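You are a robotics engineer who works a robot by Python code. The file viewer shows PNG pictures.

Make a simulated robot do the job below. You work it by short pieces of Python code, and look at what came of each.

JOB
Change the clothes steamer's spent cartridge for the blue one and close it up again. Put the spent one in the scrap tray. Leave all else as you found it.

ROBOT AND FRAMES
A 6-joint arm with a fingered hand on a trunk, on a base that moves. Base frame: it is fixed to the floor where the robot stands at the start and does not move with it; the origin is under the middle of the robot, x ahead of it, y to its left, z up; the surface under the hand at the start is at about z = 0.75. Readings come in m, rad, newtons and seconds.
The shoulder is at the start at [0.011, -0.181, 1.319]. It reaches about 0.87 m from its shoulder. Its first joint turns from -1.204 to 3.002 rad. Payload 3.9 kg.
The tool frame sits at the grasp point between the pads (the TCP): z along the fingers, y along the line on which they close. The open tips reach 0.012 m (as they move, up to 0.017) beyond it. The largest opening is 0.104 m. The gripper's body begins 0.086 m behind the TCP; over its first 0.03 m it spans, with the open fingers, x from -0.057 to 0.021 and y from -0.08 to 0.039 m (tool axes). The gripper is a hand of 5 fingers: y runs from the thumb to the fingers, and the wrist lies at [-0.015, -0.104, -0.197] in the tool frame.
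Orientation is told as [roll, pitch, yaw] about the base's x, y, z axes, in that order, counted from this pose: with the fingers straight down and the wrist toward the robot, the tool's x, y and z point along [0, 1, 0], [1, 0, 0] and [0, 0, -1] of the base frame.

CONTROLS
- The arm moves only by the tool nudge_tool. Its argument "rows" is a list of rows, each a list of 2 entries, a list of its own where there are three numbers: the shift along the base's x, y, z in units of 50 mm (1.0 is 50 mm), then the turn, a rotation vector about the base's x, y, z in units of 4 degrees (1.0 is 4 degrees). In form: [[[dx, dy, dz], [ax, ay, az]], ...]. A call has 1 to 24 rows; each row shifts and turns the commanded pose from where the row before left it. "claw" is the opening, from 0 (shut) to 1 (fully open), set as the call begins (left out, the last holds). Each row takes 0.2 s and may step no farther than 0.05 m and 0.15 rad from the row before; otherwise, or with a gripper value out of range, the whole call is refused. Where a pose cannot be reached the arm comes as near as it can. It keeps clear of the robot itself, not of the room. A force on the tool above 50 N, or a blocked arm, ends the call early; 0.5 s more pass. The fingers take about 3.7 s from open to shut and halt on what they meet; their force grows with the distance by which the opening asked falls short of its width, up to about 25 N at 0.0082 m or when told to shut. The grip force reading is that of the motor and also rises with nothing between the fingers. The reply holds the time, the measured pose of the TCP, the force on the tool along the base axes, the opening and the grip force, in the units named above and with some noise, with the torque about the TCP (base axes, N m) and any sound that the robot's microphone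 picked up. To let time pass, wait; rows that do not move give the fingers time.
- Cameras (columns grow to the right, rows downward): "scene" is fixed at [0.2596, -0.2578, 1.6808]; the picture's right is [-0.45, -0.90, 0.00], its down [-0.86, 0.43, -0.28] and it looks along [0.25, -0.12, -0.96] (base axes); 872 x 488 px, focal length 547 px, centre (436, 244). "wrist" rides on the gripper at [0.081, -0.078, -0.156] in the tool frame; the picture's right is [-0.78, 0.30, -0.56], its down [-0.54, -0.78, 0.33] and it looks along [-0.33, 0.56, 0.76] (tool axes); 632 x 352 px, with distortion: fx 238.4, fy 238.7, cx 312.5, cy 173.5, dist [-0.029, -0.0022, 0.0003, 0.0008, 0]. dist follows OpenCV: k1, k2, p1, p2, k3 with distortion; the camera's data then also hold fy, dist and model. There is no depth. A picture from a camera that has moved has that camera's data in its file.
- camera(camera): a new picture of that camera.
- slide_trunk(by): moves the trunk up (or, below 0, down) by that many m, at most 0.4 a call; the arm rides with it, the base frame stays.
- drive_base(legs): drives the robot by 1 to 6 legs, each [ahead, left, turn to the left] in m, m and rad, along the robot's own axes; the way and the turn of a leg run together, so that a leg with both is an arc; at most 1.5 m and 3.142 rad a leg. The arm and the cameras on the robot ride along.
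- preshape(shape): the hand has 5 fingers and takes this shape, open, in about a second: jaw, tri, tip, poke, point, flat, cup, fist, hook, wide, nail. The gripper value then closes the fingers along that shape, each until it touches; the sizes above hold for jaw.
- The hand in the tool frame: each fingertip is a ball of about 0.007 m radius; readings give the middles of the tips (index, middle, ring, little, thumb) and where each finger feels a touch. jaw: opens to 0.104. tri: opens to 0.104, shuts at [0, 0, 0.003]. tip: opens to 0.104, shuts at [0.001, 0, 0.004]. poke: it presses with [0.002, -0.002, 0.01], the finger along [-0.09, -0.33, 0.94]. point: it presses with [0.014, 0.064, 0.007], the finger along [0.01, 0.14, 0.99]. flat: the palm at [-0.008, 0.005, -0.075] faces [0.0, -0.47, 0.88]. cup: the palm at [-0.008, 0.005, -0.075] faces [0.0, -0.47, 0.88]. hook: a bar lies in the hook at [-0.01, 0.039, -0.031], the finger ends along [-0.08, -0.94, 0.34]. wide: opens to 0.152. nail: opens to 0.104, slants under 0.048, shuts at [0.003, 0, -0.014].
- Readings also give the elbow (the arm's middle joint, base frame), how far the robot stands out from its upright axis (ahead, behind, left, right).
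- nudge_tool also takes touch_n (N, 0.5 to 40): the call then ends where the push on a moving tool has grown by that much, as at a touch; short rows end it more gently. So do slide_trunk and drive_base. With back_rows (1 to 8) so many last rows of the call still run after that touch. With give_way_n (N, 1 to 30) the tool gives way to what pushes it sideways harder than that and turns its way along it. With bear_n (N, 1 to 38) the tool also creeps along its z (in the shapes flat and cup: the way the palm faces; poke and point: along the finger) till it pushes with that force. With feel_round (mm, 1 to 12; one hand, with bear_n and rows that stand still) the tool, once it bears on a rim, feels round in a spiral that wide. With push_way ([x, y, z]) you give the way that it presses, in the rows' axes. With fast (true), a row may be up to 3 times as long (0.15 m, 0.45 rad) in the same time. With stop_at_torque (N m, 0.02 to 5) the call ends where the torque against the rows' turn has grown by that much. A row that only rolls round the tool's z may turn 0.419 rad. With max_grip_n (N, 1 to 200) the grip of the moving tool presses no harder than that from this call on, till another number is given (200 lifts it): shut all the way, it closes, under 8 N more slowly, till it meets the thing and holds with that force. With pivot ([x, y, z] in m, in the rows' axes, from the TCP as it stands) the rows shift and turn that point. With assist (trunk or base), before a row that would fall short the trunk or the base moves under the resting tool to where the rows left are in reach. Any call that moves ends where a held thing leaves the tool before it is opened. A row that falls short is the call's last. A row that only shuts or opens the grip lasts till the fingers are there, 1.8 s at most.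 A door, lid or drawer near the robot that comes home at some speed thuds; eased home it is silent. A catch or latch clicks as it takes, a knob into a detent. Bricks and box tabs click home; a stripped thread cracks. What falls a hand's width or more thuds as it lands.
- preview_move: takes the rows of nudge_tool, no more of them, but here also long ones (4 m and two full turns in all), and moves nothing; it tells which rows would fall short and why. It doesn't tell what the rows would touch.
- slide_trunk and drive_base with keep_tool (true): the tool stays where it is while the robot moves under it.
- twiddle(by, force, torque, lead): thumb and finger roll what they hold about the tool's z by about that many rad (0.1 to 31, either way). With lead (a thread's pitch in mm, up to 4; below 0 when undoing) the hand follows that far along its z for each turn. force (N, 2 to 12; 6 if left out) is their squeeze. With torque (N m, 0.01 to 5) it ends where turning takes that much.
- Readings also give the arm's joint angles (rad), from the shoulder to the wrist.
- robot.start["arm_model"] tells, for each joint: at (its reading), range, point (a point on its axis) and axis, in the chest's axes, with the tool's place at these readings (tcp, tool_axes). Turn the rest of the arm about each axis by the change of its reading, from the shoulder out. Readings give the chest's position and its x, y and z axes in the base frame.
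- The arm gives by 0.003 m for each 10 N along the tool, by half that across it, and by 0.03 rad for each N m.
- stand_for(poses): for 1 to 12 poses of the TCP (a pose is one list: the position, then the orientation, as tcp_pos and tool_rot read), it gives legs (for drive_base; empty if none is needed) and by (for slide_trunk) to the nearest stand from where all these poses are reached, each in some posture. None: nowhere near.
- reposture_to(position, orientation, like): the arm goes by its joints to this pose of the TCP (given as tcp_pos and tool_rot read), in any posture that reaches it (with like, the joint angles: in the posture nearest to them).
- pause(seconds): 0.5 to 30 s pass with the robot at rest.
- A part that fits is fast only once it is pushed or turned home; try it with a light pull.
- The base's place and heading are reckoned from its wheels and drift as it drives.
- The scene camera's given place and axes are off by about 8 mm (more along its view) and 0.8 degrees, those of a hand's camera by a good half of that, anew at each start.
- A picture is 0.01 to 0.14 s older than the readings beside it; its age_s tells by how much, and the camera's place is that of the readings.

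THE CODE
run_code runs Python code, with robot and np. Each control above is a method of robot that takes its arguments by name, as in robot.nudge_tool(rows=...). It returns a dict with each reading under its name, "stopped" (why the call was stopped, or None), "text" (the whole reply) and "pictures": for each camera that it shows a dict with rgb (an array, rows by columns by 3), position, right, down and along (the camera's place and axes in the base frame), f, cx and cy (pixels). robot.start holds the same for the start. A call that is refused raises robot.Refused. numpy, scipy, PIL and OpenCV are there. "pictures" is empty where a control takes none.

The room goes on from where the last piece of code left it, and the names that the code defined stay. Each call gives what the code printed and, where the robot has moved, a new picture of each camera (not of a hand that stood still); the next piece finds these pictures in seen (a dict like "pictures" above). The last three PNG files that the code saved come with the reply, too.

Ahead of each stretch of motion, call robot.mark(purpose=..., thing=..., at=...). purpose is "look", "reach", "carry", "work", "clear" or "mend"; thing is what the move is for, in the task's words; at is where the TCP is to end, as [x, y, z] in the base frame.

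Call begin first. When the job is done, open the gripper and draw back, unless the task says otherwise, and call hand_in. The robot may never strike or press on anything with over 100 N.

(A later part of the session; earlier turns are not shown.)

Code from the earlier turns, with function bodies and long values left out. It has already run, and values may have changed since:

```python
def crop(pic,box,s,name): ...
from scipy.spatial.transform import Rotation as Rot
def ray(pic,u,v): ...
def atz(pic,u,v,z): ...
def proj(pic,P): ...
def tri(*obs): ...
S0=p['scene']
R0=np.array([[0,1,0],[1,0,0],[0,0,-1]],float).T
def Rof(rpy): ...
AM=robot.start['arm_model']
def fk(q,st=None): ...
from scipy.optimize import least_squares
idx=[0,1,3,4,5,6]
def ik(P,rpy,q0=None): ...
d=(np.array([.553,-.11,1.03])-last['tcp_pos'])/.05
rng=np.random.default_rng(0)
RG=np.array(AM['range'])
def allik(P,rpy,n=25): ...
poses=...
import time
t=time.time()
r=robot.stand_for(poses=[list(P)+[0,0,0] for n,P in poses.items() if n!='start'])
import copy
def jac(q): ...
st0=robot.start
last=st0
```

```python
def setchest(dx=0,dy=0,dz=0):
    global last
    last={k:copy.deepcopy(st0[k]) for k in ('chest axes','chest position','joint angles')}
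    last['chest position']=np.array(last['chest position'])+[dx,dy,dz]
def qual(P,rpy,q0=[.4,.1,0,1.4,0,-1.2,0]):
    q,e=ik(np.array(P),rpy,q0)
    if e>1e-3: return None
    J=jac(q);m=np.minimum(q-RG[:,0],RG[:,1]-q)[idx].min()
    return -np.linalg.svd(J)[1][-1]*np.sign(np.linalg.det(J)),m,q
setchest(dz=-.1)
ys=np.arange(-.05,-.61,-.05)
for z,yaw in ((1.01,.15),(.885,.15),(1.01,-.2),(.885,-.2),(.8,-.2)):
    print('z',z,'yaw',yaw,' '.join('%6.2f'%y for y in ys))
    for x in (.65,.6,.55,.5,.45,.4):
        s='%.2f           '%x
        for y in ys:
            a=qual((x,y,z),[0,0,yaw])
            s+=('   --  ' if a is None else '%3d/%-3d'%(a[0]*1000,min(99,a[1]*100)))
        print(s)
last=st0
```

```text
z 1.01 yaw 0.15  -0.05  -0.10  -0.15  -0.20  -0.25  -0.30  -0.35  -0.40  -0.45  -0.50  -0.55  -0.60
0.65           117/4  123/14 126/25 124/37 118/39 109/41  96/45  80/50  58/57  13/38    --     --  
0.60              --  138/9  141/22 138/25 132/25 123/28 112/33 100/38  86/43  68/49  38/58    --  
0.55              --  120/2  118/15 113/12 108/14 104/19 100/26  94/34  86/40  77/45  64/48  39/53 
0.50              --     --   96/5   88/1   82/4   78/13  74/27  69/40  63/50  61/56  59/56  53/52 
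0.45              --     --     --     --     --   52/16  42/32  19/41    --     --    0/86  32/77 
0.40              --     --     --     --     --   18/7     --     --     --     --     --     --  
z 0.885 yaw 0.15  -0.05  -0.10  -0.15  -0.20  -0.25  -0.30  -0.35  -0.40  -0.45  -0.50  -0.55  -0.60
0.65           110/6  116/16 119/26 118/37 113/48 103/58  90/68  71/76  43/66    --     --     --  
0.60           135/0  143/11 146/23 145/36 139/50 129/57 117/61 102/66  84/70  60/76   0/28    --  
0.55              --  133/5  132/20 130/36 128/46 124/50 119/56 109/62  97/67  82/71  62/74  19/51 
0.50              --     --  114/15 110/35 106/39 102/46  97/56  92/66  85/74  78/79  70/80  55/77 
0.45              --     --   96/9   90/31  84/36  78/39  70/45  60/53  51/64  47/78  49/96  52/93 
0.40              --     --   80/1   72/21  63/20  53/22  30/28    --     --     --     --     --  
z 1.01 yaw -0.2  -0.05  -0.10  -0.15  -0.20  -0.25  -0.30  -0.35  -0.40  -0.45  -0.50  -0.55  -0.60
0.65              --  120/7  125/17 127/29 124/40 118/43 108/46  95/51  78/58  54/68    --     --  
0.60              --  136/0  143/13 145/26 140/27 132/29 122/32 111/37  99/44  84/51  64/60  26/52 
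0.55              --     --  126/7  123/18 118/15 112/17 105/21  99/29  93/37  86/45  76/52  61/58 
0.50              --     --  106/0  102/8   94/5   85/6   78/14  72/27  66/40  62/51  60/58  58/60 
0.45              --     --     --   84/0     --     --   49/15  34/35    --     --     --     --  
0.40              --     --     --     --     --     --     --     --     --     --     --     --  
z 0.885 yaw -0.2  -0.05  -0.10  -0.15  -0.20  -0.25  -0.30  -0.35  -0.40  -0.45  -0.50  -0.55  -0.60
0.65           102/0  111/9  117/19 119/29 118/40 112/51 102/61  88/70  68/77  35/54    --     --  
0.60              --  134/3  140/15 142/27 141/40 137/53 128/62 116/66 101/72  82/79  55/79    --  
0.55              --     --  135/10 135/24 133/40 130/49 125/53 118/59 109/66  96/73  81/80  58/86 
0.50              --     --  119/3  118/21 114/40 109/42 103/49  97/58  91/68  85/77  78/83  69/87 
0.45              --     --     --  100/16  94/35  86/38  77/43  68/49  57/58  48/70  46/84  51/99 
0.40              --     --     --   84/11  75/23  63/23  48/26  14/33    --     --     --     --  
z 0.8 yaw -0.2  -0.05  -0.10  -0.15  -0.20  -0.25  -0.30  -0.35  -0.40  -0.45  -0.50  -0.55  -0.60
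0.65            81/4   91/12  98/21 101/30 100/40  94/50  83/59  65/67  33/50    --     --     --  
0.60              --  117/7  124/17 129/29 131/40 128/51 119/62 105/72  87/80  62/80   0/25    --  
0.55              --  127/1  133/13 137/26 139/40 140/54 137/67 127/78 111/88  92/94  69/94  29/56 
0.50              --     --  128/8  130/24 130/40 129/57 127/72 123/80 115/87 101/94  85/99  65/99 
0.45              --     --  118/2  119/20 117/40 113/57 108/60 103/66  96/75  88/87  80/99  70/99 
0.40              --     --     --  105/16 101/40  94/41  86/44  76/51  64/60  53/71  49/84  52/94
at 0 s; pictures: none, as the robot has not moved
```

```python
for dx,dz in ((0,0),(-.05,-.1)):
  setchest(dx=dx,dz=dz)
  for z,yaw in ((1.0,.3),(1.0,-.1),(.885,.1)):
    print('dx',dx,'dz',dz,'z',z,'yaw',yaw);print(' '*14,' '.join('%6.2f'%y for y in ys))
    for x in (.6,.55,.5,.45,.42,.4):
        s='%.2f           '%x
        for y in ys:
            a=qual((x,y,z),[0,0,yaw])
            s+=('   --  ' if a is None else '%3d/%-3d'%(a[0]*1000,min(99,a[1]*100)))
        print(s)
last=st0
for P in ([.553,-.11,1.01,0,0,.3],[.553,-.11,.83,0,0,.3],[.41,-.24,1.0,0,0,.3],[.45,-.16,1.0,0,0,.4],[.44,-.38,1.0,0,0,.1]):
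    print(P,robot.stand_for(poses=[P])['text'])
```

```text
dx 0 dz 0 z 1.0 yaw 0.3
                -0.05  -0.10  -0.15  -0.20  -0.25  -0.30  -0.35  -0.40  -0.45  -0.50  -0.55  -0.60
0.60           137/3  143/14 146/27 143/40 135/49 123/52 110/56  95/60  76/64  49/69    --     --  
0.55              --  131/9  129/24 127/38 124/41 120/45 114/51 103/57  91/62  75/64  52/66    --  
0.50              --  112/2  109/21 104/31 101/35  98/44  93/54  87/64  80/70  74/73  65/71  46/66 
0.45              --     --   90/16  83/24  78/33  73/39  65/45  54/55  46/67  45/82  49/93  50/80 
0.42              --     --   79/12  71/21  65/24  57/28  41/35   0/44    --     --   12/89  36/99 
0.40              --     --   73/9   64/18  56/17  45/21   0/29    --     --     --     --   13/88 
dx 0 dz 0 z 1.0 yaw -0.1
                -0.05  -0.10  -0.15  -0.20  -0.25  -0.30  -0.35  -0.40  -0.45  -0.50  -0.55  -0.60
0.60              --  139/5  144/17 145/29 142/43 136/55 126/58 113/63  98/69  79/75  51/77    --  
0.55              --     --  133/12 132/27 129/43 125/45 120/50 113/57 104/64  92/71  77/76  53/81 
0.50              --     --  115/5  113/24 108/36 102/39  97/47  91/57  85/68  79/76  73/81  65/83 
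0.45              --     --     --   94/20  87/30  78/36  70/40  59/47  47/57  38/69  38/84  46/99 
0.42              --     --     --   84/18  75/26  64/26  51/30  28/37    --     --     --     --  
0.40              --     --     --   78/15  67/19  55/19  36/23    --     --     --     --     --  
dx 0 dz 0 z 0.885 yaw 0.1
                -0.05  -0.10  -0.15  -0.20  -0.25  -0.30  -0.35  -0.40  -0.45  -0.50  -0.55  -0.60
0.60           114/4  123/13 130/24 132/36 128/47 118/58 105/68  88/77  65/85  23/49    --     --  
0.55              --  134/9  139/21 141/35 141/49 141/62 128/74 112/85  94/90  72/94  39/68    --  
0.50              --  130/3  131/18 131/34 130/50 128/66 126/80 120/86 104/92  88/96  69/97  37/71 
0.45              --     --  119/13 118/33 115/53 111/59 108/65 103/72  95/83  84/97  74/99  59/99 
0.42              --     --  111/10 109/32 105/47 100/50  95/55  89/63  80/73  72/87  67/99  60/99 
0.40              --     --  106/8  103/31  98/41  93/44  87/49  78/57  67/67  60/80  59/94  58/99 
dx -0.05 dz -0.1 z 1.0 yaw 0.3
                -0.05  -0.10  -0.15  -0.20  -0.25  -0.30  -0.35  -0.40  -0.45  -0.50  -0.55  -0.60
0.60           117/7  122/18 123/29 120/39 112/39 102/42  88/45  70/50  44/58    --     --     --  
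0.55           134/1  139/13 141/26 137/25 129/26 119/29 108/34  95/39  79/43  57/48   0/27    --  
0.50              --  119/7  116/14 112/13 108/16 105/22 100/29  93/36  84/41  74/44  57/46  15/47 
0.45              --   99/0   93/3   86/2   82/8   80/19  76/33  70/44  66/52  63/54  59/52  48/47 
0.42              --     --     --     --   67/5   65/23  58/43  48/53  42/66  41/73  46/66  47/55 
0.40              --     --     --     --   58/5   54/28  42/36  23/46    --    0/75  27/85  40/65 
dx -0.05 dz -0.1 z 1.0 yaw -0.1
                -0.05  -0.10  -0.15  -0.20  -0.25  -0.30  -0.35  -0.40  -0.45  -0.50  -0.55  -0.60
0.60              --  122/9  126/19 127/31 124/42 116/44 106/48  92/53  74/60  48/70    --     --  
0.55              --  138/3  144/15 143/29 138/29 130/31 120/34 109/40  96/46  81/53  59/61   0/24 
0.50              --     --  124/10 121/18 115/17 110/19 104/25  98/33  92/41  84/48  74/54  57/59 
0.45              --     --  104/3   99/9   90/6   83/10  77/20  71/34  66/47  61/56  60/61  58/62 
0.42              --     --     --   87/3   76/0   67/7   60/22  51/42  39/55  31/67  33/81  42/75 
0.40              --     --     --   80/0     --   57/5   47/26  30/37    --     --     --   12/95 
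dx -0.05 dz -0.1 z 0.885 yaw 0.1
                -0.05  -0.10  -0.15  -0.20  -0.25  -0.30  -0.35  -0.40  -0.45  -0.50  -0.55  -0.60
0.60           109/5  116/15 120/25 119/36 114/47 105/57  92/67  74/75  48/70    --     --     --  
0.55              --  142/10 146/22 145/35 140/48 131/58 119/61 104/66  87/71  64/76  21/49    --  
0.50              --  133/3  133/18 131/34 128/46 125/50 120/56 111/62  99/68  84/72  65/76  29/62 
0.45              --     --  115/13 111/33 107/40 102/46  98/55  92/65  86/74  79/80  71/81  58/79 
0.42              --     --  104/10  99/32  93/37  88/45  82/51  75/59  68/70  63/84  61/92  58/87 
0.40              --     --   97/7   91/31  85/35  78/39  71/44  61/52  51/63  46/77  48/94  52/96 
[0.553, -0.11, 1.01, 0, 0, 0.3] legs: []
by: 0.0
[0.553, -0.11, 0.83, 0, 0, 0.3] legs: []
by: -0.1
[0.41, -0.24, 1.0, 0, 0, 0.3] legs: []
by: 0.0
[0.45, -0.16, 1.0, 0, 0, 0.4] legs: []
by: 0.0
[0.44, -0.38, 1.0, 0, 0, 0.1] legs: []
by: 0.0
at 0 s; pictures: scene, wrist
```

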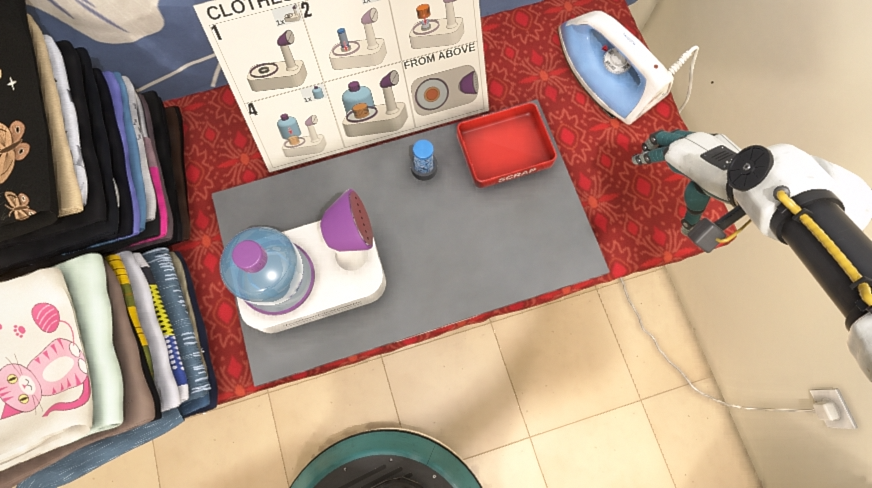

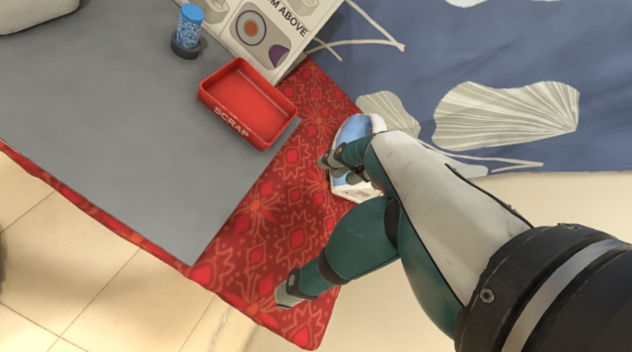

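```python
def setstand(dx,dy,th,dz):
    global last
    Rz=Rot.from_euler('z',th).as_matrix()
    last={'chest axes':(Rz@np.array(st0['chest axes']).T).T,'chest position':Rz@np.array(st0['chest position'])+[dx,dy,dz],'joint angles':st0['joint angles']}
WP=[((.553,-.11,1.02),(.1,)),((.553,-.11,.82),(.1,)),((.46,-.15,1.0),(.1,)),((.41,-.24,.975),(.1,)),((.44,-.36,.96),(.1,)),((.46,-.42,.885),(.1,)),((.637,-.42,.815),(-.2,)),((.59,-.55,.82),(-.4,))]
res=[];t=time.time()
for dx in (0,-.05,-.1):
 for dy,th in ((0,.15),(-.05,.2),(-.1,.3),(0.05,0.05),(-.15,.35)):
  for dz in (-.05,-.1,-.15):
    setstand(dx,dy,th,dz);a=[qual(P,[0,0,y[0]]) for P,y in WP]
    if any(b is None for b in a): print(dx,dy,th,dz,'fail',[i for i,b in enumerate(a) if b is None]);continue
    print(dx,dy,th,dz,'smin',[int(b[0]*1000) for b in a],'marg %.2f'%min(b[1] for b in a),'q1min %.2f'%min(b[2][1] for b in a))
last=st0
print(atz(S0,690,330,0),atz(S0,760,480,0))
```

```text
0 0 0.15 -0.05 fail [4, 5]
0 0 0.15 -0.1 fail [2, 3, 4, 5]
0 0 0.15 -0.15 fail [0, 2, 3, 4, 5]
0 -0.05 0.2 -0.05 fail [4, 5]
0 -0.05 0.2 -0.1 fail [2, 3, 4, 5]
0 -0.05 0.2 -0.15 fail [2, 3, 4, 5]
0 -0.1 0.3 -0.05 fail [4, 5]
0 -0.1 0.3 -0.1 fail [3, 4, 5]
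0 -0.1 0.3 -0.15 fail [2, 3, 4, 5]
0 0.05 0.05 -0.05 fail [4, 7]
0 0.05 0.05 -0.1 fail [2, 4]
0 0.05 0.05 -0.15 fail [2, 4, 5]
0 -0.15 0.35 -0.05 fail [2, 4, 5]
0 -0.15 0.35 -0.1 fail [2, 3, 4, 5]
0 -0.15 0.35 -0.15 fail [2, 3, 4, 5]
-0.05 0 0.15 -0.05 fail [6, 7]
-0.05 0 0.15 -0.1 fail [4]
-0.05 0 0.15 -0.15 fail [2, 4, 5]
-0.05 -0.05 0.2 -0.05 smin [137, 130, 97, 59, 14, 57, 55, 47] marg 0.20 q1min -0.18
-0.05 -0.05 0.2 -0.1 fail [4]
-0.05 -0.05 0.2 -0.15 fail [2, 3, 4, 5]
-0.05 -0.1 0.3 -0.05 fail [4]
-0.05 -0.1 0.3 -0.1 fail [3, 4, 5]
-0.05 -0.1 0.3 -0.15 fail [2, 3, 4, 5]
-0.05 0.05 0.05 -0.05 fail [6, 7]
-0.05 0.05 0.05 -0.1 fail [6, 7]
-0.05 0.05 0.05 -0.15 fail [2, 6, 7]
-0.05 -0.15 0.35 -0.05 smin [141, 123, 104, 71, 18, 30, 99, 92] marg 0.06 q1min -0.35
-0.05 -0.15 0.35 -0.1 fail [3, 4, 5]
-0.05 -0.15 0.35 -0.15 fail [3, 4, 5]
-0.1 0 0.15 -0.05 fail [6, 7]
-0.1 0 0.15 -0.1 fail [6, 7]
-0.1 0 0.15 -0.15 fail [6, 7]
-0.1 -0.05 0.2 -0.05 fail [6, 7]
-0.1 -0.05 0.2 -0.1 fail [6, 7]
-0.1 -0.05 0.2 -0.15 fail [3]
-0.1 -0.1 0.3 -0.05 smin [141, 111, 115, 76, 47, 70, 14, 33] marg 0.23 q1min -0.13
-0.1 -0.1 0.3 -0.1 smin [141, 124, 110, 66, 28, 42, 55, 58] marg 0.07 q1min -0.14
-0.1 -0.1 0.3 -0.15 fail [3, 5]
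-0.1 0.05 0.05 -0.05 fail [6, 7]
-0.1 0.05 0.05 -0.1 fail [6, 7]
-0.1 0.05 0.05 -0.15 fail [6, 7]
-0.1 -0.15 0.35 -0.05 smin [137, 105, 121, 85, 55, 71, 53, 67] marg 0.18 q1min -0.22
-0.1 -0.15 0.35 -0.1 smin [138, 119, 116, 76, 39, 43, 75, 79] marg 0.05 q1min -0.23
-0.1 -0.15 0.35 -0.15 fail [3, 5]
[ 0.0999 -1.0468  0.    ] [-0.3452 -0.9872  0.    ]
at 0 s; pictures: none, as the robot has not moved
```

```python
sets={
'cap.25':[[.553,-.11,.82,0,0,.25],[.553,-.11,.93,0,0,.25]],
'cap.1':[[.553,-.11,.82,0,0,.1],[.553,-.11,.93,0,0,.1]],
'cap.4':[[.553,-.11,.82,0,0,.4],[.553,-.11,.93,0,0,.4]],
'cap.3 left':[[.545,-.10,.82,0,0,.3],[.545,-.10,.93,0,0,.3]],
'knob':[[.553,-.11,.93,0,0,.3],[.553,-.11,1.01,0,0,.3]],
'knob left':[[.545,-.10,.92,0,0,.3]],
'knob.5':[[.545,-.10,.92,0,0,.5]],
'tankroute':[[.5,-.12,1.0,0,0,.4],[.45,-.16,.99,0,0,.4],[.41,-.24,.97,0,0,.3],[.43,-.36,.95,0,0,.2],[.44,-.42,.885,0,0,.1]],
'rest':[[.553,-.11,.82,0,0,.3],[.64,-.25,.97,0,0,0],[.637,-.42,.815,0,0,-.3],[.59,-.55,.82,0,0,-.4]]}
for k,v in sets.items(): print(k,robot.stand_for(poses=v)['text'].replace('\n',' '))
```

```text
cap.25 legs: [[0.0, 0.0, 0.262]] by: 0.0
cap.1 legs: [[0.0, 0.0, 0.262]] by: 0.0
cap.4 legs: [] by: -0.1
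cap.3 left legs: [[0.075, 0.0, 0.0]] by: 0.0
knob legs: [] by: 0.0
knob left legs: [[0.075, 0.0, 0.0]] by: 0.0
knob.5 legs: [] by: 0.0
tankroute legs: [] by: 0.0
rest legs: [[0.15, 0.0, 0.0]] by: -0.1
at 0 s; pictures: scene, wrist
```

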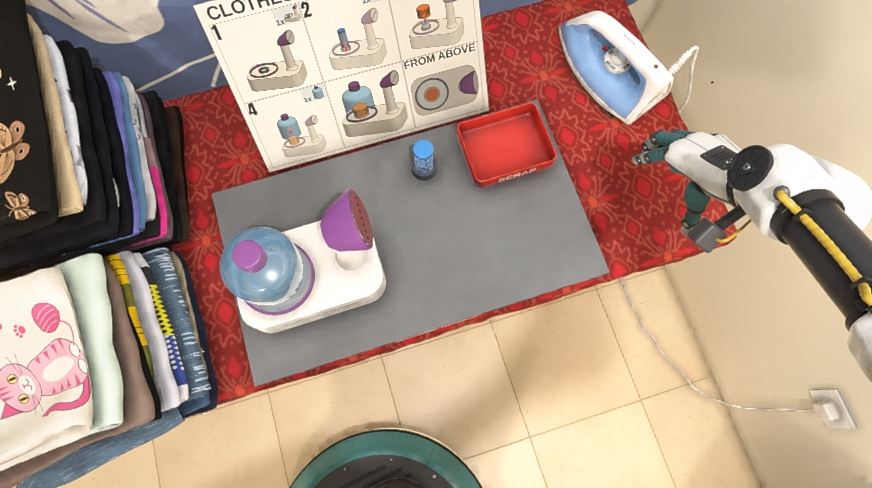

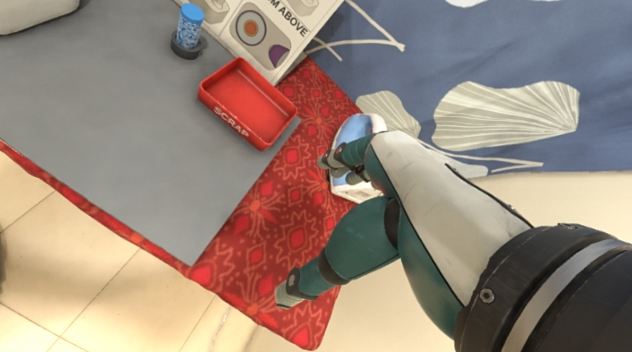

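```python
WPa=[((.553,-.11,1.02),.1),((.553,-.11,.93),0.1),((.46,-.15,1.0),.2),((.41,-.24,.975),.2),((.44,-.36,.95),.1),((.46,-.42,.885),.1)]
WPb=[((.553,-.11,.82),0),((.553,-.11,.95),0),((.64,-.25,.97),0),((.44,-.24,.9),.1),((.637,-.42,.815),-.3),((.59,-.55,.82),-.4)]
for dx in (0,-.03,-.06):
 for dy,th in ((0,.15),(0,.2),(0,.26),(-.05,.26),(-.05,.33),(-.1,.4),(0.04,0.12)):
    setstand(dx,dy,th,0);a=[qual(P,[0,0,y]) for P,y in WPa]
    setstand(dx,dy,th,-.11);a+=[qual(P,[0,0,y]) for P,y in WPb]
    print(dx,dy,th,'smin',[int(b[0]*1000) if b else None for b in a],'marg %.2f'%min(b[1] for b in a if b),'q1min %.2f'%min(b[2][1] for b in a if b))
last=st0
```

```text
0 0 0.15 smin [121, 134, 80, 43, None, 56, 134, 118, 124, 49, 94, 69] marg 0.14 q1min -0.19
0 0 0.2 smin [116, 131, 74, 24, None, 25, 132, 113, 117, 34, 95, 68] marg 0.12 q1min -0.12
0 0 0.26 smin [109, 127, 65, None, None, None, 128, 106, 105, None, 92, 62] marg 0.20 q1min -0.02
0 -0.05 0.26 smin [119, 131, 80, 41, None, 0, 132, 117, 117, 44, 105, 72] marg 0.07 q1min -0.20
0 -0.05 0.33 smin [111, 128, 71, 15, None, None, 129, 109, 102, 22, 96, 52] marg 0.04 q1min -0.10
0 -0.1 0.4 smin [116, 129, 79, 39, None, None, 131, 114, 101, 39, 94, 9] marg 0.01 q1min -0.17
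0 0.04 0.12 smin [119, 133, 75, 28, None, 60, 134, 116, 119, 40, 78, 46] marg 0.19 q1min -0.09
-0.03 0 0.15 smin [132, 140, 91, 57, 37, 78, 140, 130, 119, 62, 74, 51] marg 0.24 q1min -0.15
-0.03 0 0.2 smin [128, 138, 84, 44, None, 58, 138, 125, 118, 50, 79, 55] marg 0.20 q1min -0.08
-0.03 0 0.26 smin [120, 135, 75, 0, None, 20, 136, 118, 112, 26, 82, 57] marg 0.18 q1min 0.00
-0.03 -0.05 0.26 smin [129, 138, 89, 51, None, 46, 138, 128, 122, 55, 96, 74] marg 0.16 q1min -0.16
-0.03 -0.05 0.33 smin [122, 135, 79, 31, None, None, 136, 120, 112, 36, 94, 65] marg 0.12 q1min -0.06
-0.03 -0.1 0.4 smin [126, 136, 86, 45, None, None, 137, 125, 112, 47, 99, 54] marg 0.10 q1min -0.11
-0.03 0.04 0.12 smin [131, 141, 87, 51, 37, 78, 140, 128, 111, 58, 51, None] marg 0.28 q1min -0.07
-0.06 0 0.15 smin [143, 141, 103, 71, 66, 90, 139, 142, 104, 77, 40, None] marg 0.28 q1min -0.12
-0.06 0 0.2 smin [138, 142, 96, 59, 40, 77, 141, 137, 107, 66, 51, 20] marg 0.30 q1min -0.06
-0.06 0 0.26 smin [132, 141, 87, 39, None, 55, 140, 130, 107, 48, 60, 34] marg 0.26 q1min 0.03
-0.06 -0.05 0.26 smin [140, 141, 99, 63, 32, 70, 139, 139, 115, 68, 78, 64] marg 0.26 q1min -0.12
-0.06 -0.05 0.33 smin [133, 140, 89, 45, None, 34, 140, 132, 113, 50, 82, 63] marg 0.21 q1min -0.02
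-0.06 -0.1 0.4 smin [135, 140, 94, 53, None, 15, 139, 135, 116, 56, 95, 67] marg 0.18 q1min -0.06
-0.06 0.04 0.12 smin [142, 142, 100, 68, 67, 86, 140, 140, 95, 75, None, None] marg 0.35 q1min -0.05
at 0 s; pictures: none, as the robot has not moved
```

```python
robot.mark(purpose='reach',thing="clothes steamer's tank",at=[0.456,-0.593,0.975])
last=robot.drive_base(legs=[[-0.046,-0.01,0.2]]);print(last['text'])
```

```text
time_s: 1.6
tcp_pos: [0.4549, -0.5937, 0.9754]
tool_rot: [0.004, 0.0, 0.199]
force: [-0.5, 0.0, 0.0]
moment: [0.01, -0.01, 0.0]
finger_gap: 0.1036
finger_force: 0.1
shape: jaw
fingertips: [[0.0064, 0.058, 0.0035], [-0.0111, 0.0585, 0.0037], [-0.0282, 0.0591, -0.0002], [-0.0427, 0.0572, -0.0187], [0.0, -0.0588, 0.0018]]
joint angles: [-0.623, 1.744, 0.0, 1.243, 2.459, -0.476, -0.766]
elbow: [0.1248, -0.497, 1.3486]
trunk travel left (down, up): [-0.421, 0.036]
robot x, y, heading: [-0.0388, -0.0142, 0.198]
stands out: [0.452, 0.313, 0.284, 0.73]
chest position: [-0.0721, -0.0268, 1.3176]
chest axes: [[0.9805, 0.1966, -0.0037], [-0.1966, 0.9805, 0.005], [0.0046, -0.0041, 1.0]]
at 2 s; pictures: scene, wrist
```

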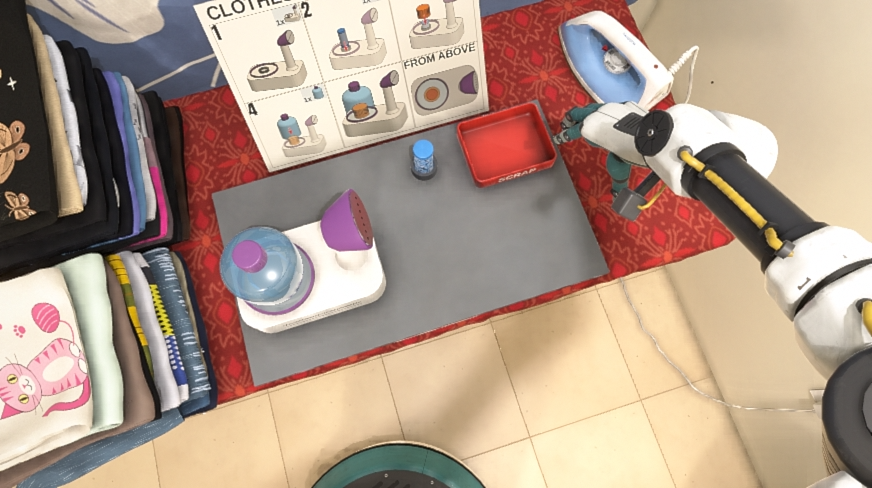

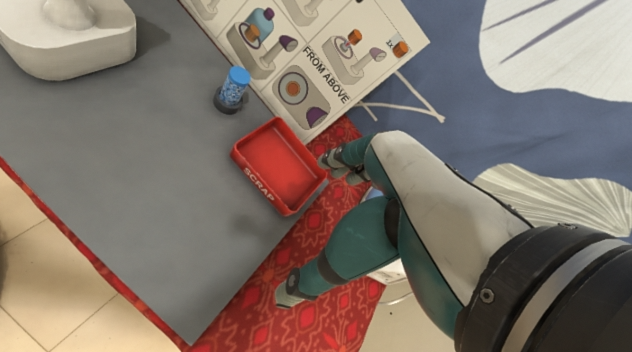

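```python
def snap(cam,n=5):
    ps=[robot.camera(camera=cam)['pictures'][cam] for i in range(n)]
    o=dict(ps[-1]);o['rgb']=np.mean([a['rgb'].astype(float) for a in ps],0).round().astype(np.uint8)
    for k in ('position','right','down','along'): o[k]=np.mean([a[k] for a in ps],0)
    return o
W1=snap('wrist');S1=snap('scene');st1=last
crop(W1,(200,0,440,150),5,'a.png')
crop(W1,(0,0,260,130),5,'b.png')
q0=np.array(last['joint angles'])
for P in ((.54,-.12,1.06),):
    a=qual(P,[0,0,.15]);print(a)
    for s in np.linspace(0,1,11):
        p_,R_,pts=fk(q0+s*(a[2]-q0));print(round(s,1),p_.round(3),R_[:,2].round(2),'wrist',pts[5].round(2),'elb',pts[3].round(2))
sets={'cap0':[[.553,-.11,.82,0,0,0],[.553,-.11,.93,0,0,0]],'knob':[[.545,-.10,.92,0,0,.1],[.553,-.11,1.06,0,0,.15]],
'tankroute':[[.5,-.12,1.0,0,0,.2],[.45,-.16,.99,0,0,.2],[.41,-.24,.97,0,0,.3],[.44,-.34,.93,0,0,.3],[.49,-.41,.885,0,0,.2]],
'rest':[[.553,-.11,.82,0,0,.1],[.64,-.25,.97,0,0,0],[.637,-.42,.815,0,0,-.3],[.59,-.55,.82,0,0,-.4]]}
for k,v in sets.items(): print(k,robot.stand_for(poses=v)['text'].replace('\n',' '))
```

```text
(np.float64(0.12353521056029161), np.float64(0.2789391690623704), array([ 0.5867, -0.0514,  0.    ,  1.7911, -0.0812, -1.7282,  0.0222]))
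0.0 [ 0.454 -0.589  0.979] [ 0. -0. -1.] wrist [ 0.35 -0.62  1.18] elb [ 0.12 -0.5   1.35]
0.1 [ 0.419 -0.567  0.938] [-0.07  0.07 -1.  ] wrist [ 0.34 -0.62  1.14] elb [ 0.09 -0.51  1.3 ]
0.2 [ 0.398 -0.533  0.898] [-0.14  0.11 -0.98] wrist [ 0.33 -0.6   1.1 ] elb [ 0.07 -0.51  1.25]
0.3 [ 0.393 -0.488  0.865] [-0.18  0.13 -0.97] wrist [ 0.34 -0.57  1.07] elb [ 0.06 -0.49  1.2 ]
0.4 [ 0.403 -0.436  0.843] [-0.21  0.11 -0.97] wrist [ 0.36 -0.52  1.05] elb [ 0.06 -0.47  1.14]
0.5 [ 0.425 -0.381  0.836] [-0.21  0.08 -0.97] wrist [ 0.38 -0.46  1.04] elb [ 0.07 -0.43  1.1 ]
0.6 [ 0.457 -0.324  0.847] [-0.19  0.05 -0.98] wrist [ 0.41 -0.4   1.05] elb [ 0.1  -0.38  1.06]
0.7 [ 0.49  -0.267  0.877] [-0.15  0.01 -0.99] wrist [ 0.43 -0.33  1.08] elb [ 0.12 -0.32  1.04]
0.8 [ 0.52  -0.213  0.925] [-0.1  -0.02 -1.  ] wrist [ 0.45 -0.26  1.13] elb [ 0.15 -0.26  1.03]
0.9 [ 0.538 -0.164  0.988] [-0.05 -0.02 -1.  ] wrist [ 0.45 -0.2   1.19] elb [ 0.18 -0.2   1.04]
1.0 [ 0.54 -0.12  1.06] [ 0. -0. -1.] wrist [ 0.44 -0.15  1.26] elb [ 0.2  -0.13  1.06]
cap0 legs: [] by: -0.1
knob legs: [] by: 0.0
tankroute legs: [] by: 0.0
rest legs: [[0.0, -0.075, 0.0], [0.0, 0.0, 0.262]] by: -0.1
at 2 s; pictures: scene, wrist, a.png, b.png
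```

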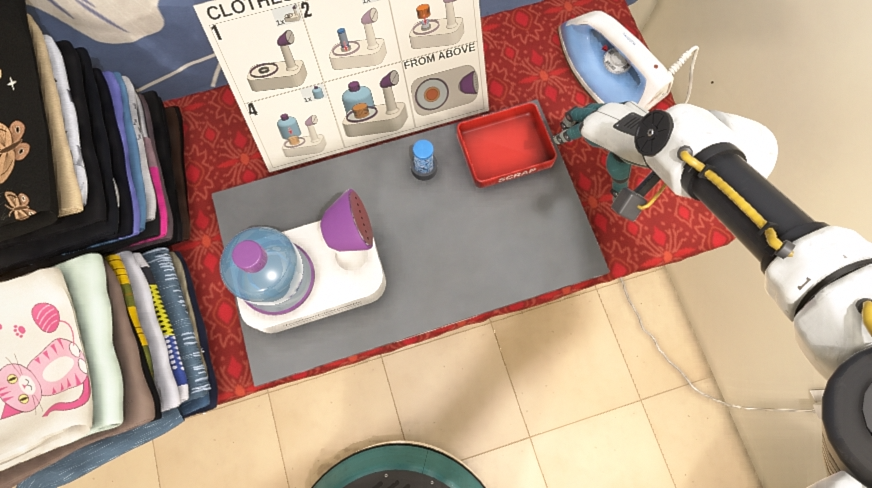

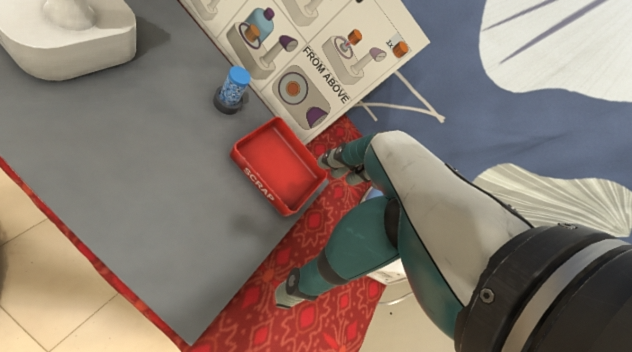

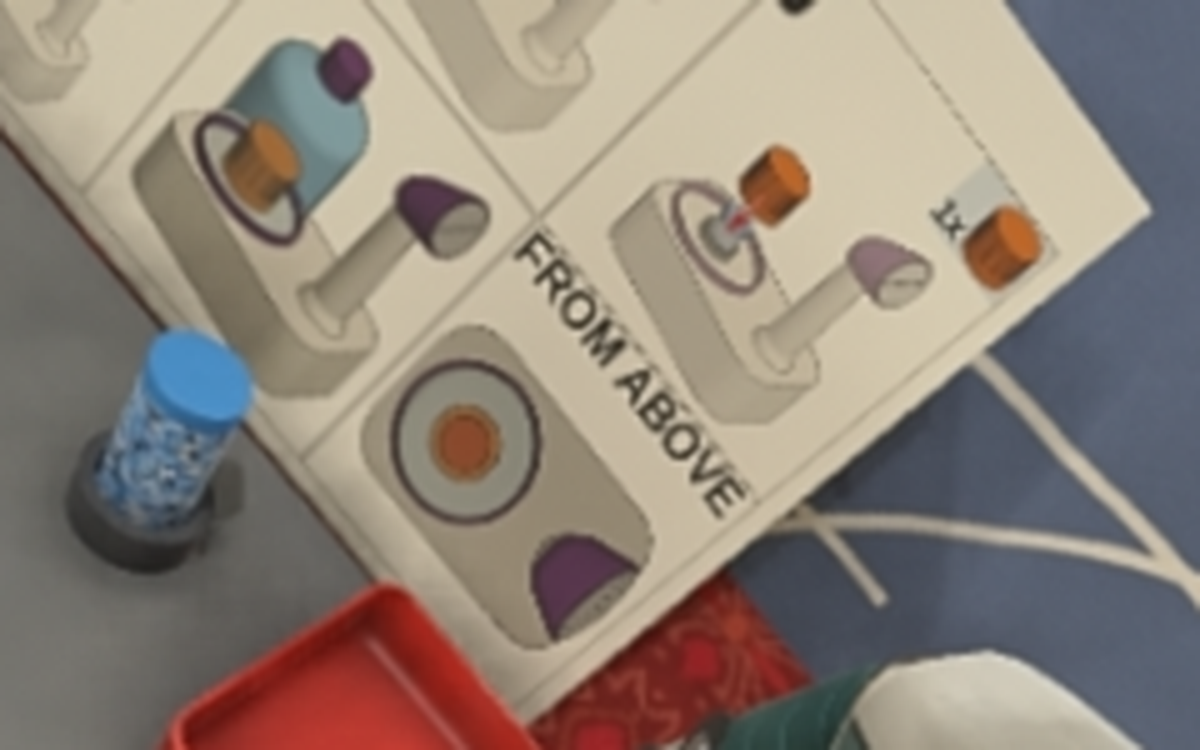

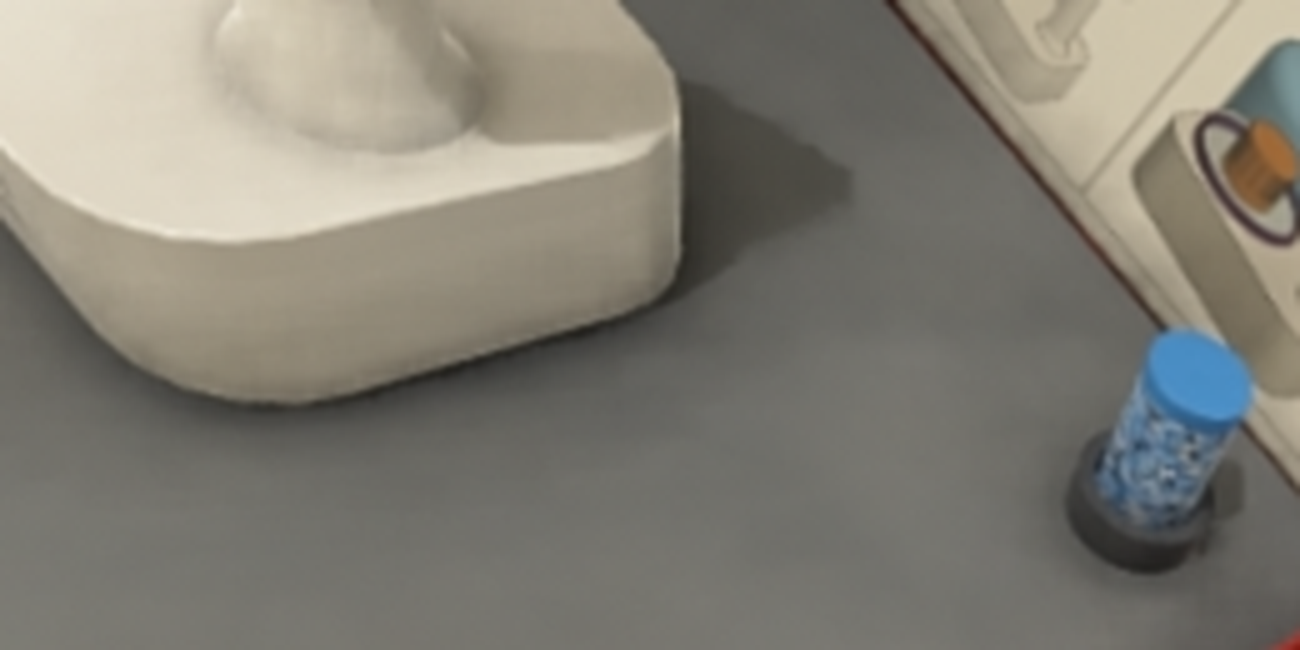

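```python
for P in ((.52,-.46,1.05),(.53,-.42,1.06)):
    a=qual(P,[0,0,.18]);print(a)
    for s in np.linspace(0,1,6):
        p_,R_,pts=fk(q0+s*(a[2]-q0));print(round(s,1),p_.round(3),R_[:,2].round(2),'wrist',pts[5].round(2),'elb',pts[3].round(2))
for v in sets['rest']+[[.637,-.42,.815,0,0,0],[.637,-.42,.815,0,0,-.15],[.58,-.54,.83,0,0,-.3],[.58,-.54,.83,0,-.3,-.3],[.6,-.25,1.05,0,0,0]]: print(v,robot.stand_for(poses=[v])['text'].replace('\n',' '))
```

```text
(np.float64(0.040182563673978176), np.float64(0.8733008128336965), array([ 0.1377,  1.2084,  0.    ,  1.64  ,  1.1612, -1.0856,  0.0931]))
0.0 [ 0.454 -0.589  0.979] [ 0. -0. -1.] wrist [ 0.35 -0.62  1.18] elb [ 0.12 -0.5   1.35]
0.2 [ 0.448 -0.56   0.977] [-0.05  0.07 -1.  ] wrist [ 0.36 -0.61  1.18] elb [ 0.1  -0.51  1.32]
0.4 [ 0.452 -0.531  0.98 ] [-0.08  0.09 -0.99] wrist [ 0.37 -0.59  1.18] elb [ 0.09 -0.51  1.3 ]
0.6 [ 0.466 -0.505  0.991] [-0.09  0.08 -0.99] wrist [ 0.39 -0.56  1.19] elb [ 0.09 -0.51  1.27]
0.8 [ 0.49  -0.481  1.013] [-0.07  0.05 -1.  ] wrist [ 0.41 -0.53  1.21] elb [ 0.09 -0.5   1.23]
1.0 [ 0.52 -0.46  1.05] [ 0. -0. -1.] wrist [ 0.42 -0.49  1.25] elb [ 0.11 -0.49  1.21]
(np.float64(0.05411749767062927), np.float64(0.7591181889307934), array([ 0.2595,  1.0635,  0.    ,  1.7011,  1.0101, -1.248 ,  0.1379]))
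0.0 [ 0.454 -0.589  0.979] [ 0. -0. -1.] wrist [ 0.35 -0.62  1.18] elb [ 0.12 -0.5   1.35]
0.2 [ 0.443 -0.552  0.971] [-0.06  0.09 -0.99] wrist [ 0.36 -0.61  1.17] elb [ 0.1  -0.51  1.32]
0.4 [ 0.446 -0.514  0.971] [-0.11  0.12 -0.99] wrist [ 0.37 -0.58  1.17] elb [ 0.09 -0.51  1.28]
0.6 [ 0.464 -0.48   0.982] [-0.13  0.1  -0.99] wrist [ 0.4  -0.55  1.18] elb [ 0.09 -0.5   1.24]
0.8 [ 0.495 -0.448  1.01 ] [-0.09  0.05 -0.99] wrist [ 0.42 -0.5   1.21] elb [ 0.1  -0.49  1.2 ]
1.0 [ 0.53 -0.42  1.06] [ 0. -0. -1.] wrist [ 0.43 -0.45  1.26] elb [ 0.13 -0.46  1.17]
[0.553, -0.11, 0.82, 0, 0, 0.1] legs: [] by: -0.1
[0.64, -0.25, 0.97, 0, 0, 0] legs: [[0.075, 0.0, 0.0]] by: 0.0
[0.637, -0.42, 0.815, 0, 0, -0.3] legs: [] by: -0.3
[0.59, -0.55, 0.82, 0, 0, -0.4] legs: [[0.075, -0.075, 0.0]] by: -0.1
[0.637, -0.42, 0.815, 0, 0, 0] legs: [[0.075, -0.075, 0.0]] by: -0.1
[0.637, -0.42, 0.815, 0, 0, -0.15] legs: [] by: -0.3
[0.58, -0.54, 0.83, 0, 0, -0.3] legs: [[0.075, -0.075, 0.0]] by: -0.1
[0.58, -0.54, 0.83, 0, -0.3, -0.3] legs: [] by: -0.2
[0.6, -0.25, 1.05, 0, 0, 0] legs: [] by: 0.0
at 2 s; pictures: scene, wrist
```

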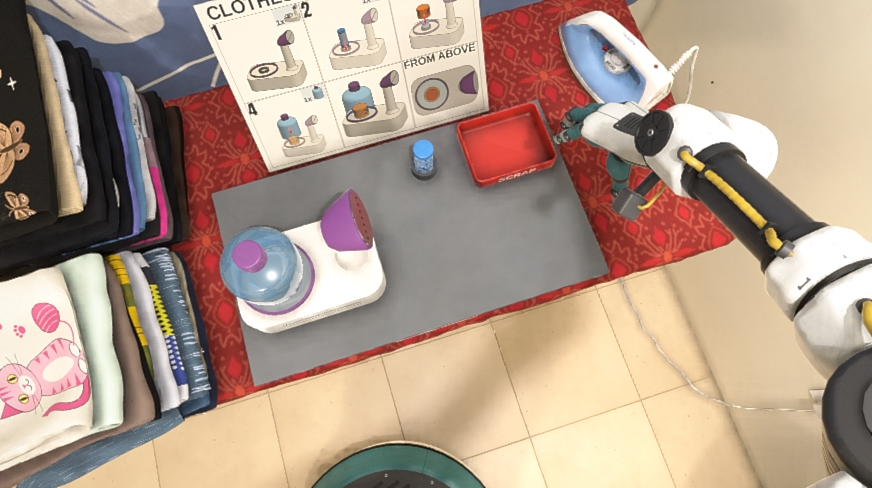

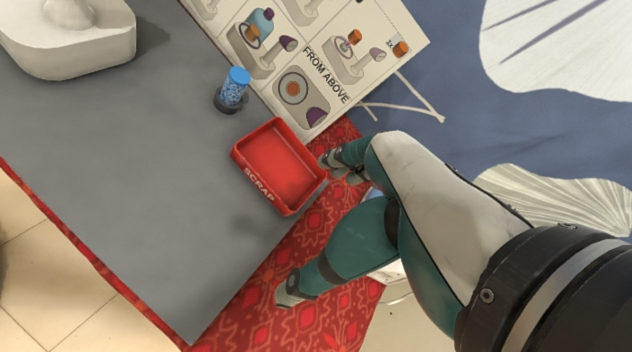

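```python
robot.mark(purpose='reach',thing="clothes steamer's tank",at=[0.553,-0.11,0.935])
last=robot.reposture_to(position=[.53,-.42,1.06],orientation=[0,0,.18],like=[float(x) for x in a[2]]);print(last['text'])
W2=snap('wrist');S2=snap('scene');st2=last
crop(W2,(0,0,632,352),2.5,'a.png')
```

```text
time_s: 5.2
tcp_pos: [0.5292, -0.4204, 1.0617]
tool_rot: [0.003, 0.0, 0.181]
force: [0.5, 0.4, 0.1]
moment: [0.0, -0.03, 0.0]
finger_gap: 0.1036
finger_force: 0.0
shape: jaw
fingertips: [[0.0064, 0.058, 0.0035], [-0.0111, 0.0585, 0.0037], [-0.0282, 0.0591, -0.0002], [-0.0427, 0.0572, -0.0187], [0.0, -0.0588, 0.0018]]
joint angles: [0.241, 1.082, 0.0, 1.726, 1.016, -1.239, 0.161]
elbow: [0.124, -0.4641, 1.1742]
trunk travel left (down, up): [-0.421, 0.036]
robot x, y, heading: [-0.0389, -0.0142, 0.198]
stands out: [0.558, 0.313, 0.284, 0.574]
chest position: [-0.0696, -0.0246, 1.3186]
chest axes: [[0.9805, 0.1967, -0.0047], [-0.1966, 0.9805, 0.0041], [0.0054, -0.0031, 1.0]]
at 5 s; pictures: scene, wrist, a.png
```

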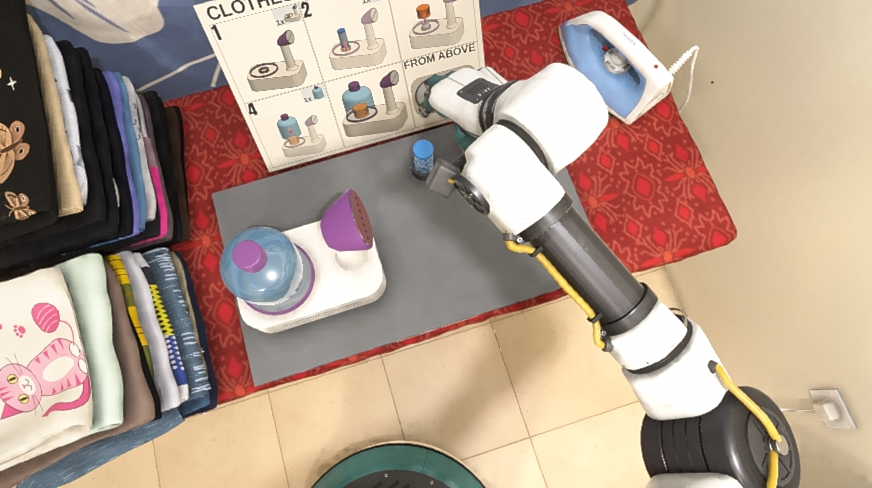

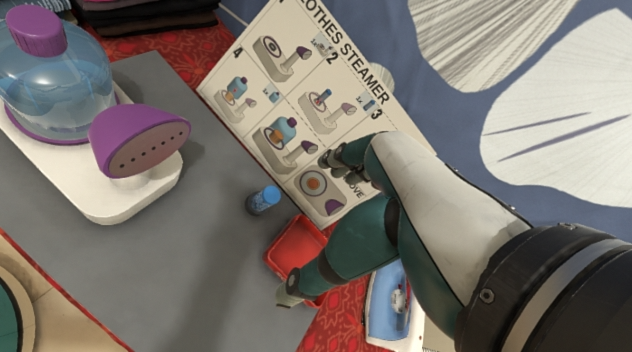

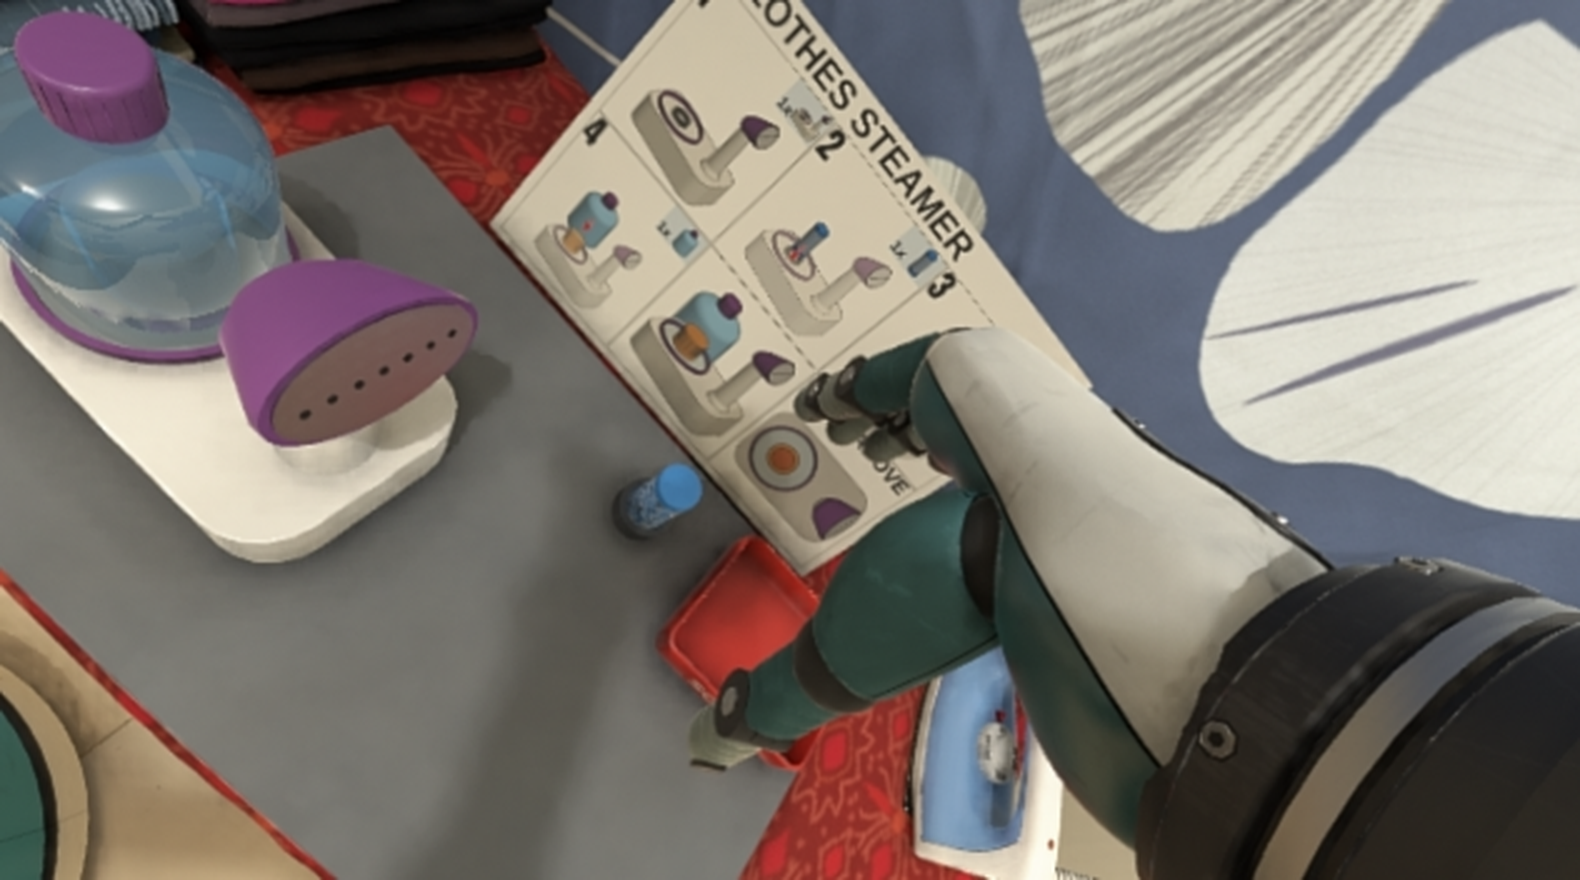

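```python
print('knob top',tri((S0,247,254.3),(W2,33,20.5)))
print('hole far',tri((S0,355.6,197.5),(W2,180.7,133)))
print('hole near',tri((S0,367.6,238),(W2,122,165.5)))
print('head far tip',tri((S0,350,189),(W2,190,125)))
print('head near tip',tri((S0,370,249),(W2,108,176)))
print('blue',tri((S0,423,149),(W2,271.5,194)),tri((W1,239.5,75),(W2,271.5,194)))
print('mat FL',tri((S0,212,194),(W2,156,50.5)))
print('card L',tri((S0,269.5,172),(W2,196.5,90)))
print('card R',tri((S0,489,111),(W2,321,230),(W1,308,143)))
crop(W2,(0,0,210,240),5,'a.png')
```

```text
knob top (array([ 0.5502, -0.1106,  0.9509]), [9.413213420307374e-05, 9.413213420278857e-05])
hole far (array([ 0.561 , -0.2795,  0.952 ]), [0.001606701664792888, 0.001606701664792918])
hole near (array([ 0.4995, -0.2695,  0.9462]), [0.0006631329540193518, 0.0006631329540194502])
head far tip (array([ 0.5772, -0.2778,  0.9497]), [0.0014959216664935996, 0.001495921666493422])
head near tip (array([ 0.4869, -0.2659,  0.9344]), [0.0005811170825521996, 0.0005811170825523683])
blue (array([ 0.6133, -0.4118,  0.888 ]), [0.001329571023857895, 0.0013295710238579873]) (array([ 0.6423, -0.4229,  0.8343]), [7.719390477048445e-05, 7.719390477034541e-05])
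mat FL (array([ 0.774 , -0.0504,  0.7337]), [0.00024344944306736762, 0.00024344944306724077])
card L (array([ 0.7722, -0.1619,  0.7275]), [0.0014133319006569374, 0.0014133319006570599])
card R (array([ 0.682 , -0.5758,  0.7826]), [0.00685400505626639, 0.006037132887941315, 0.00974063556733794])
at 5 s; pictures: a.png
```

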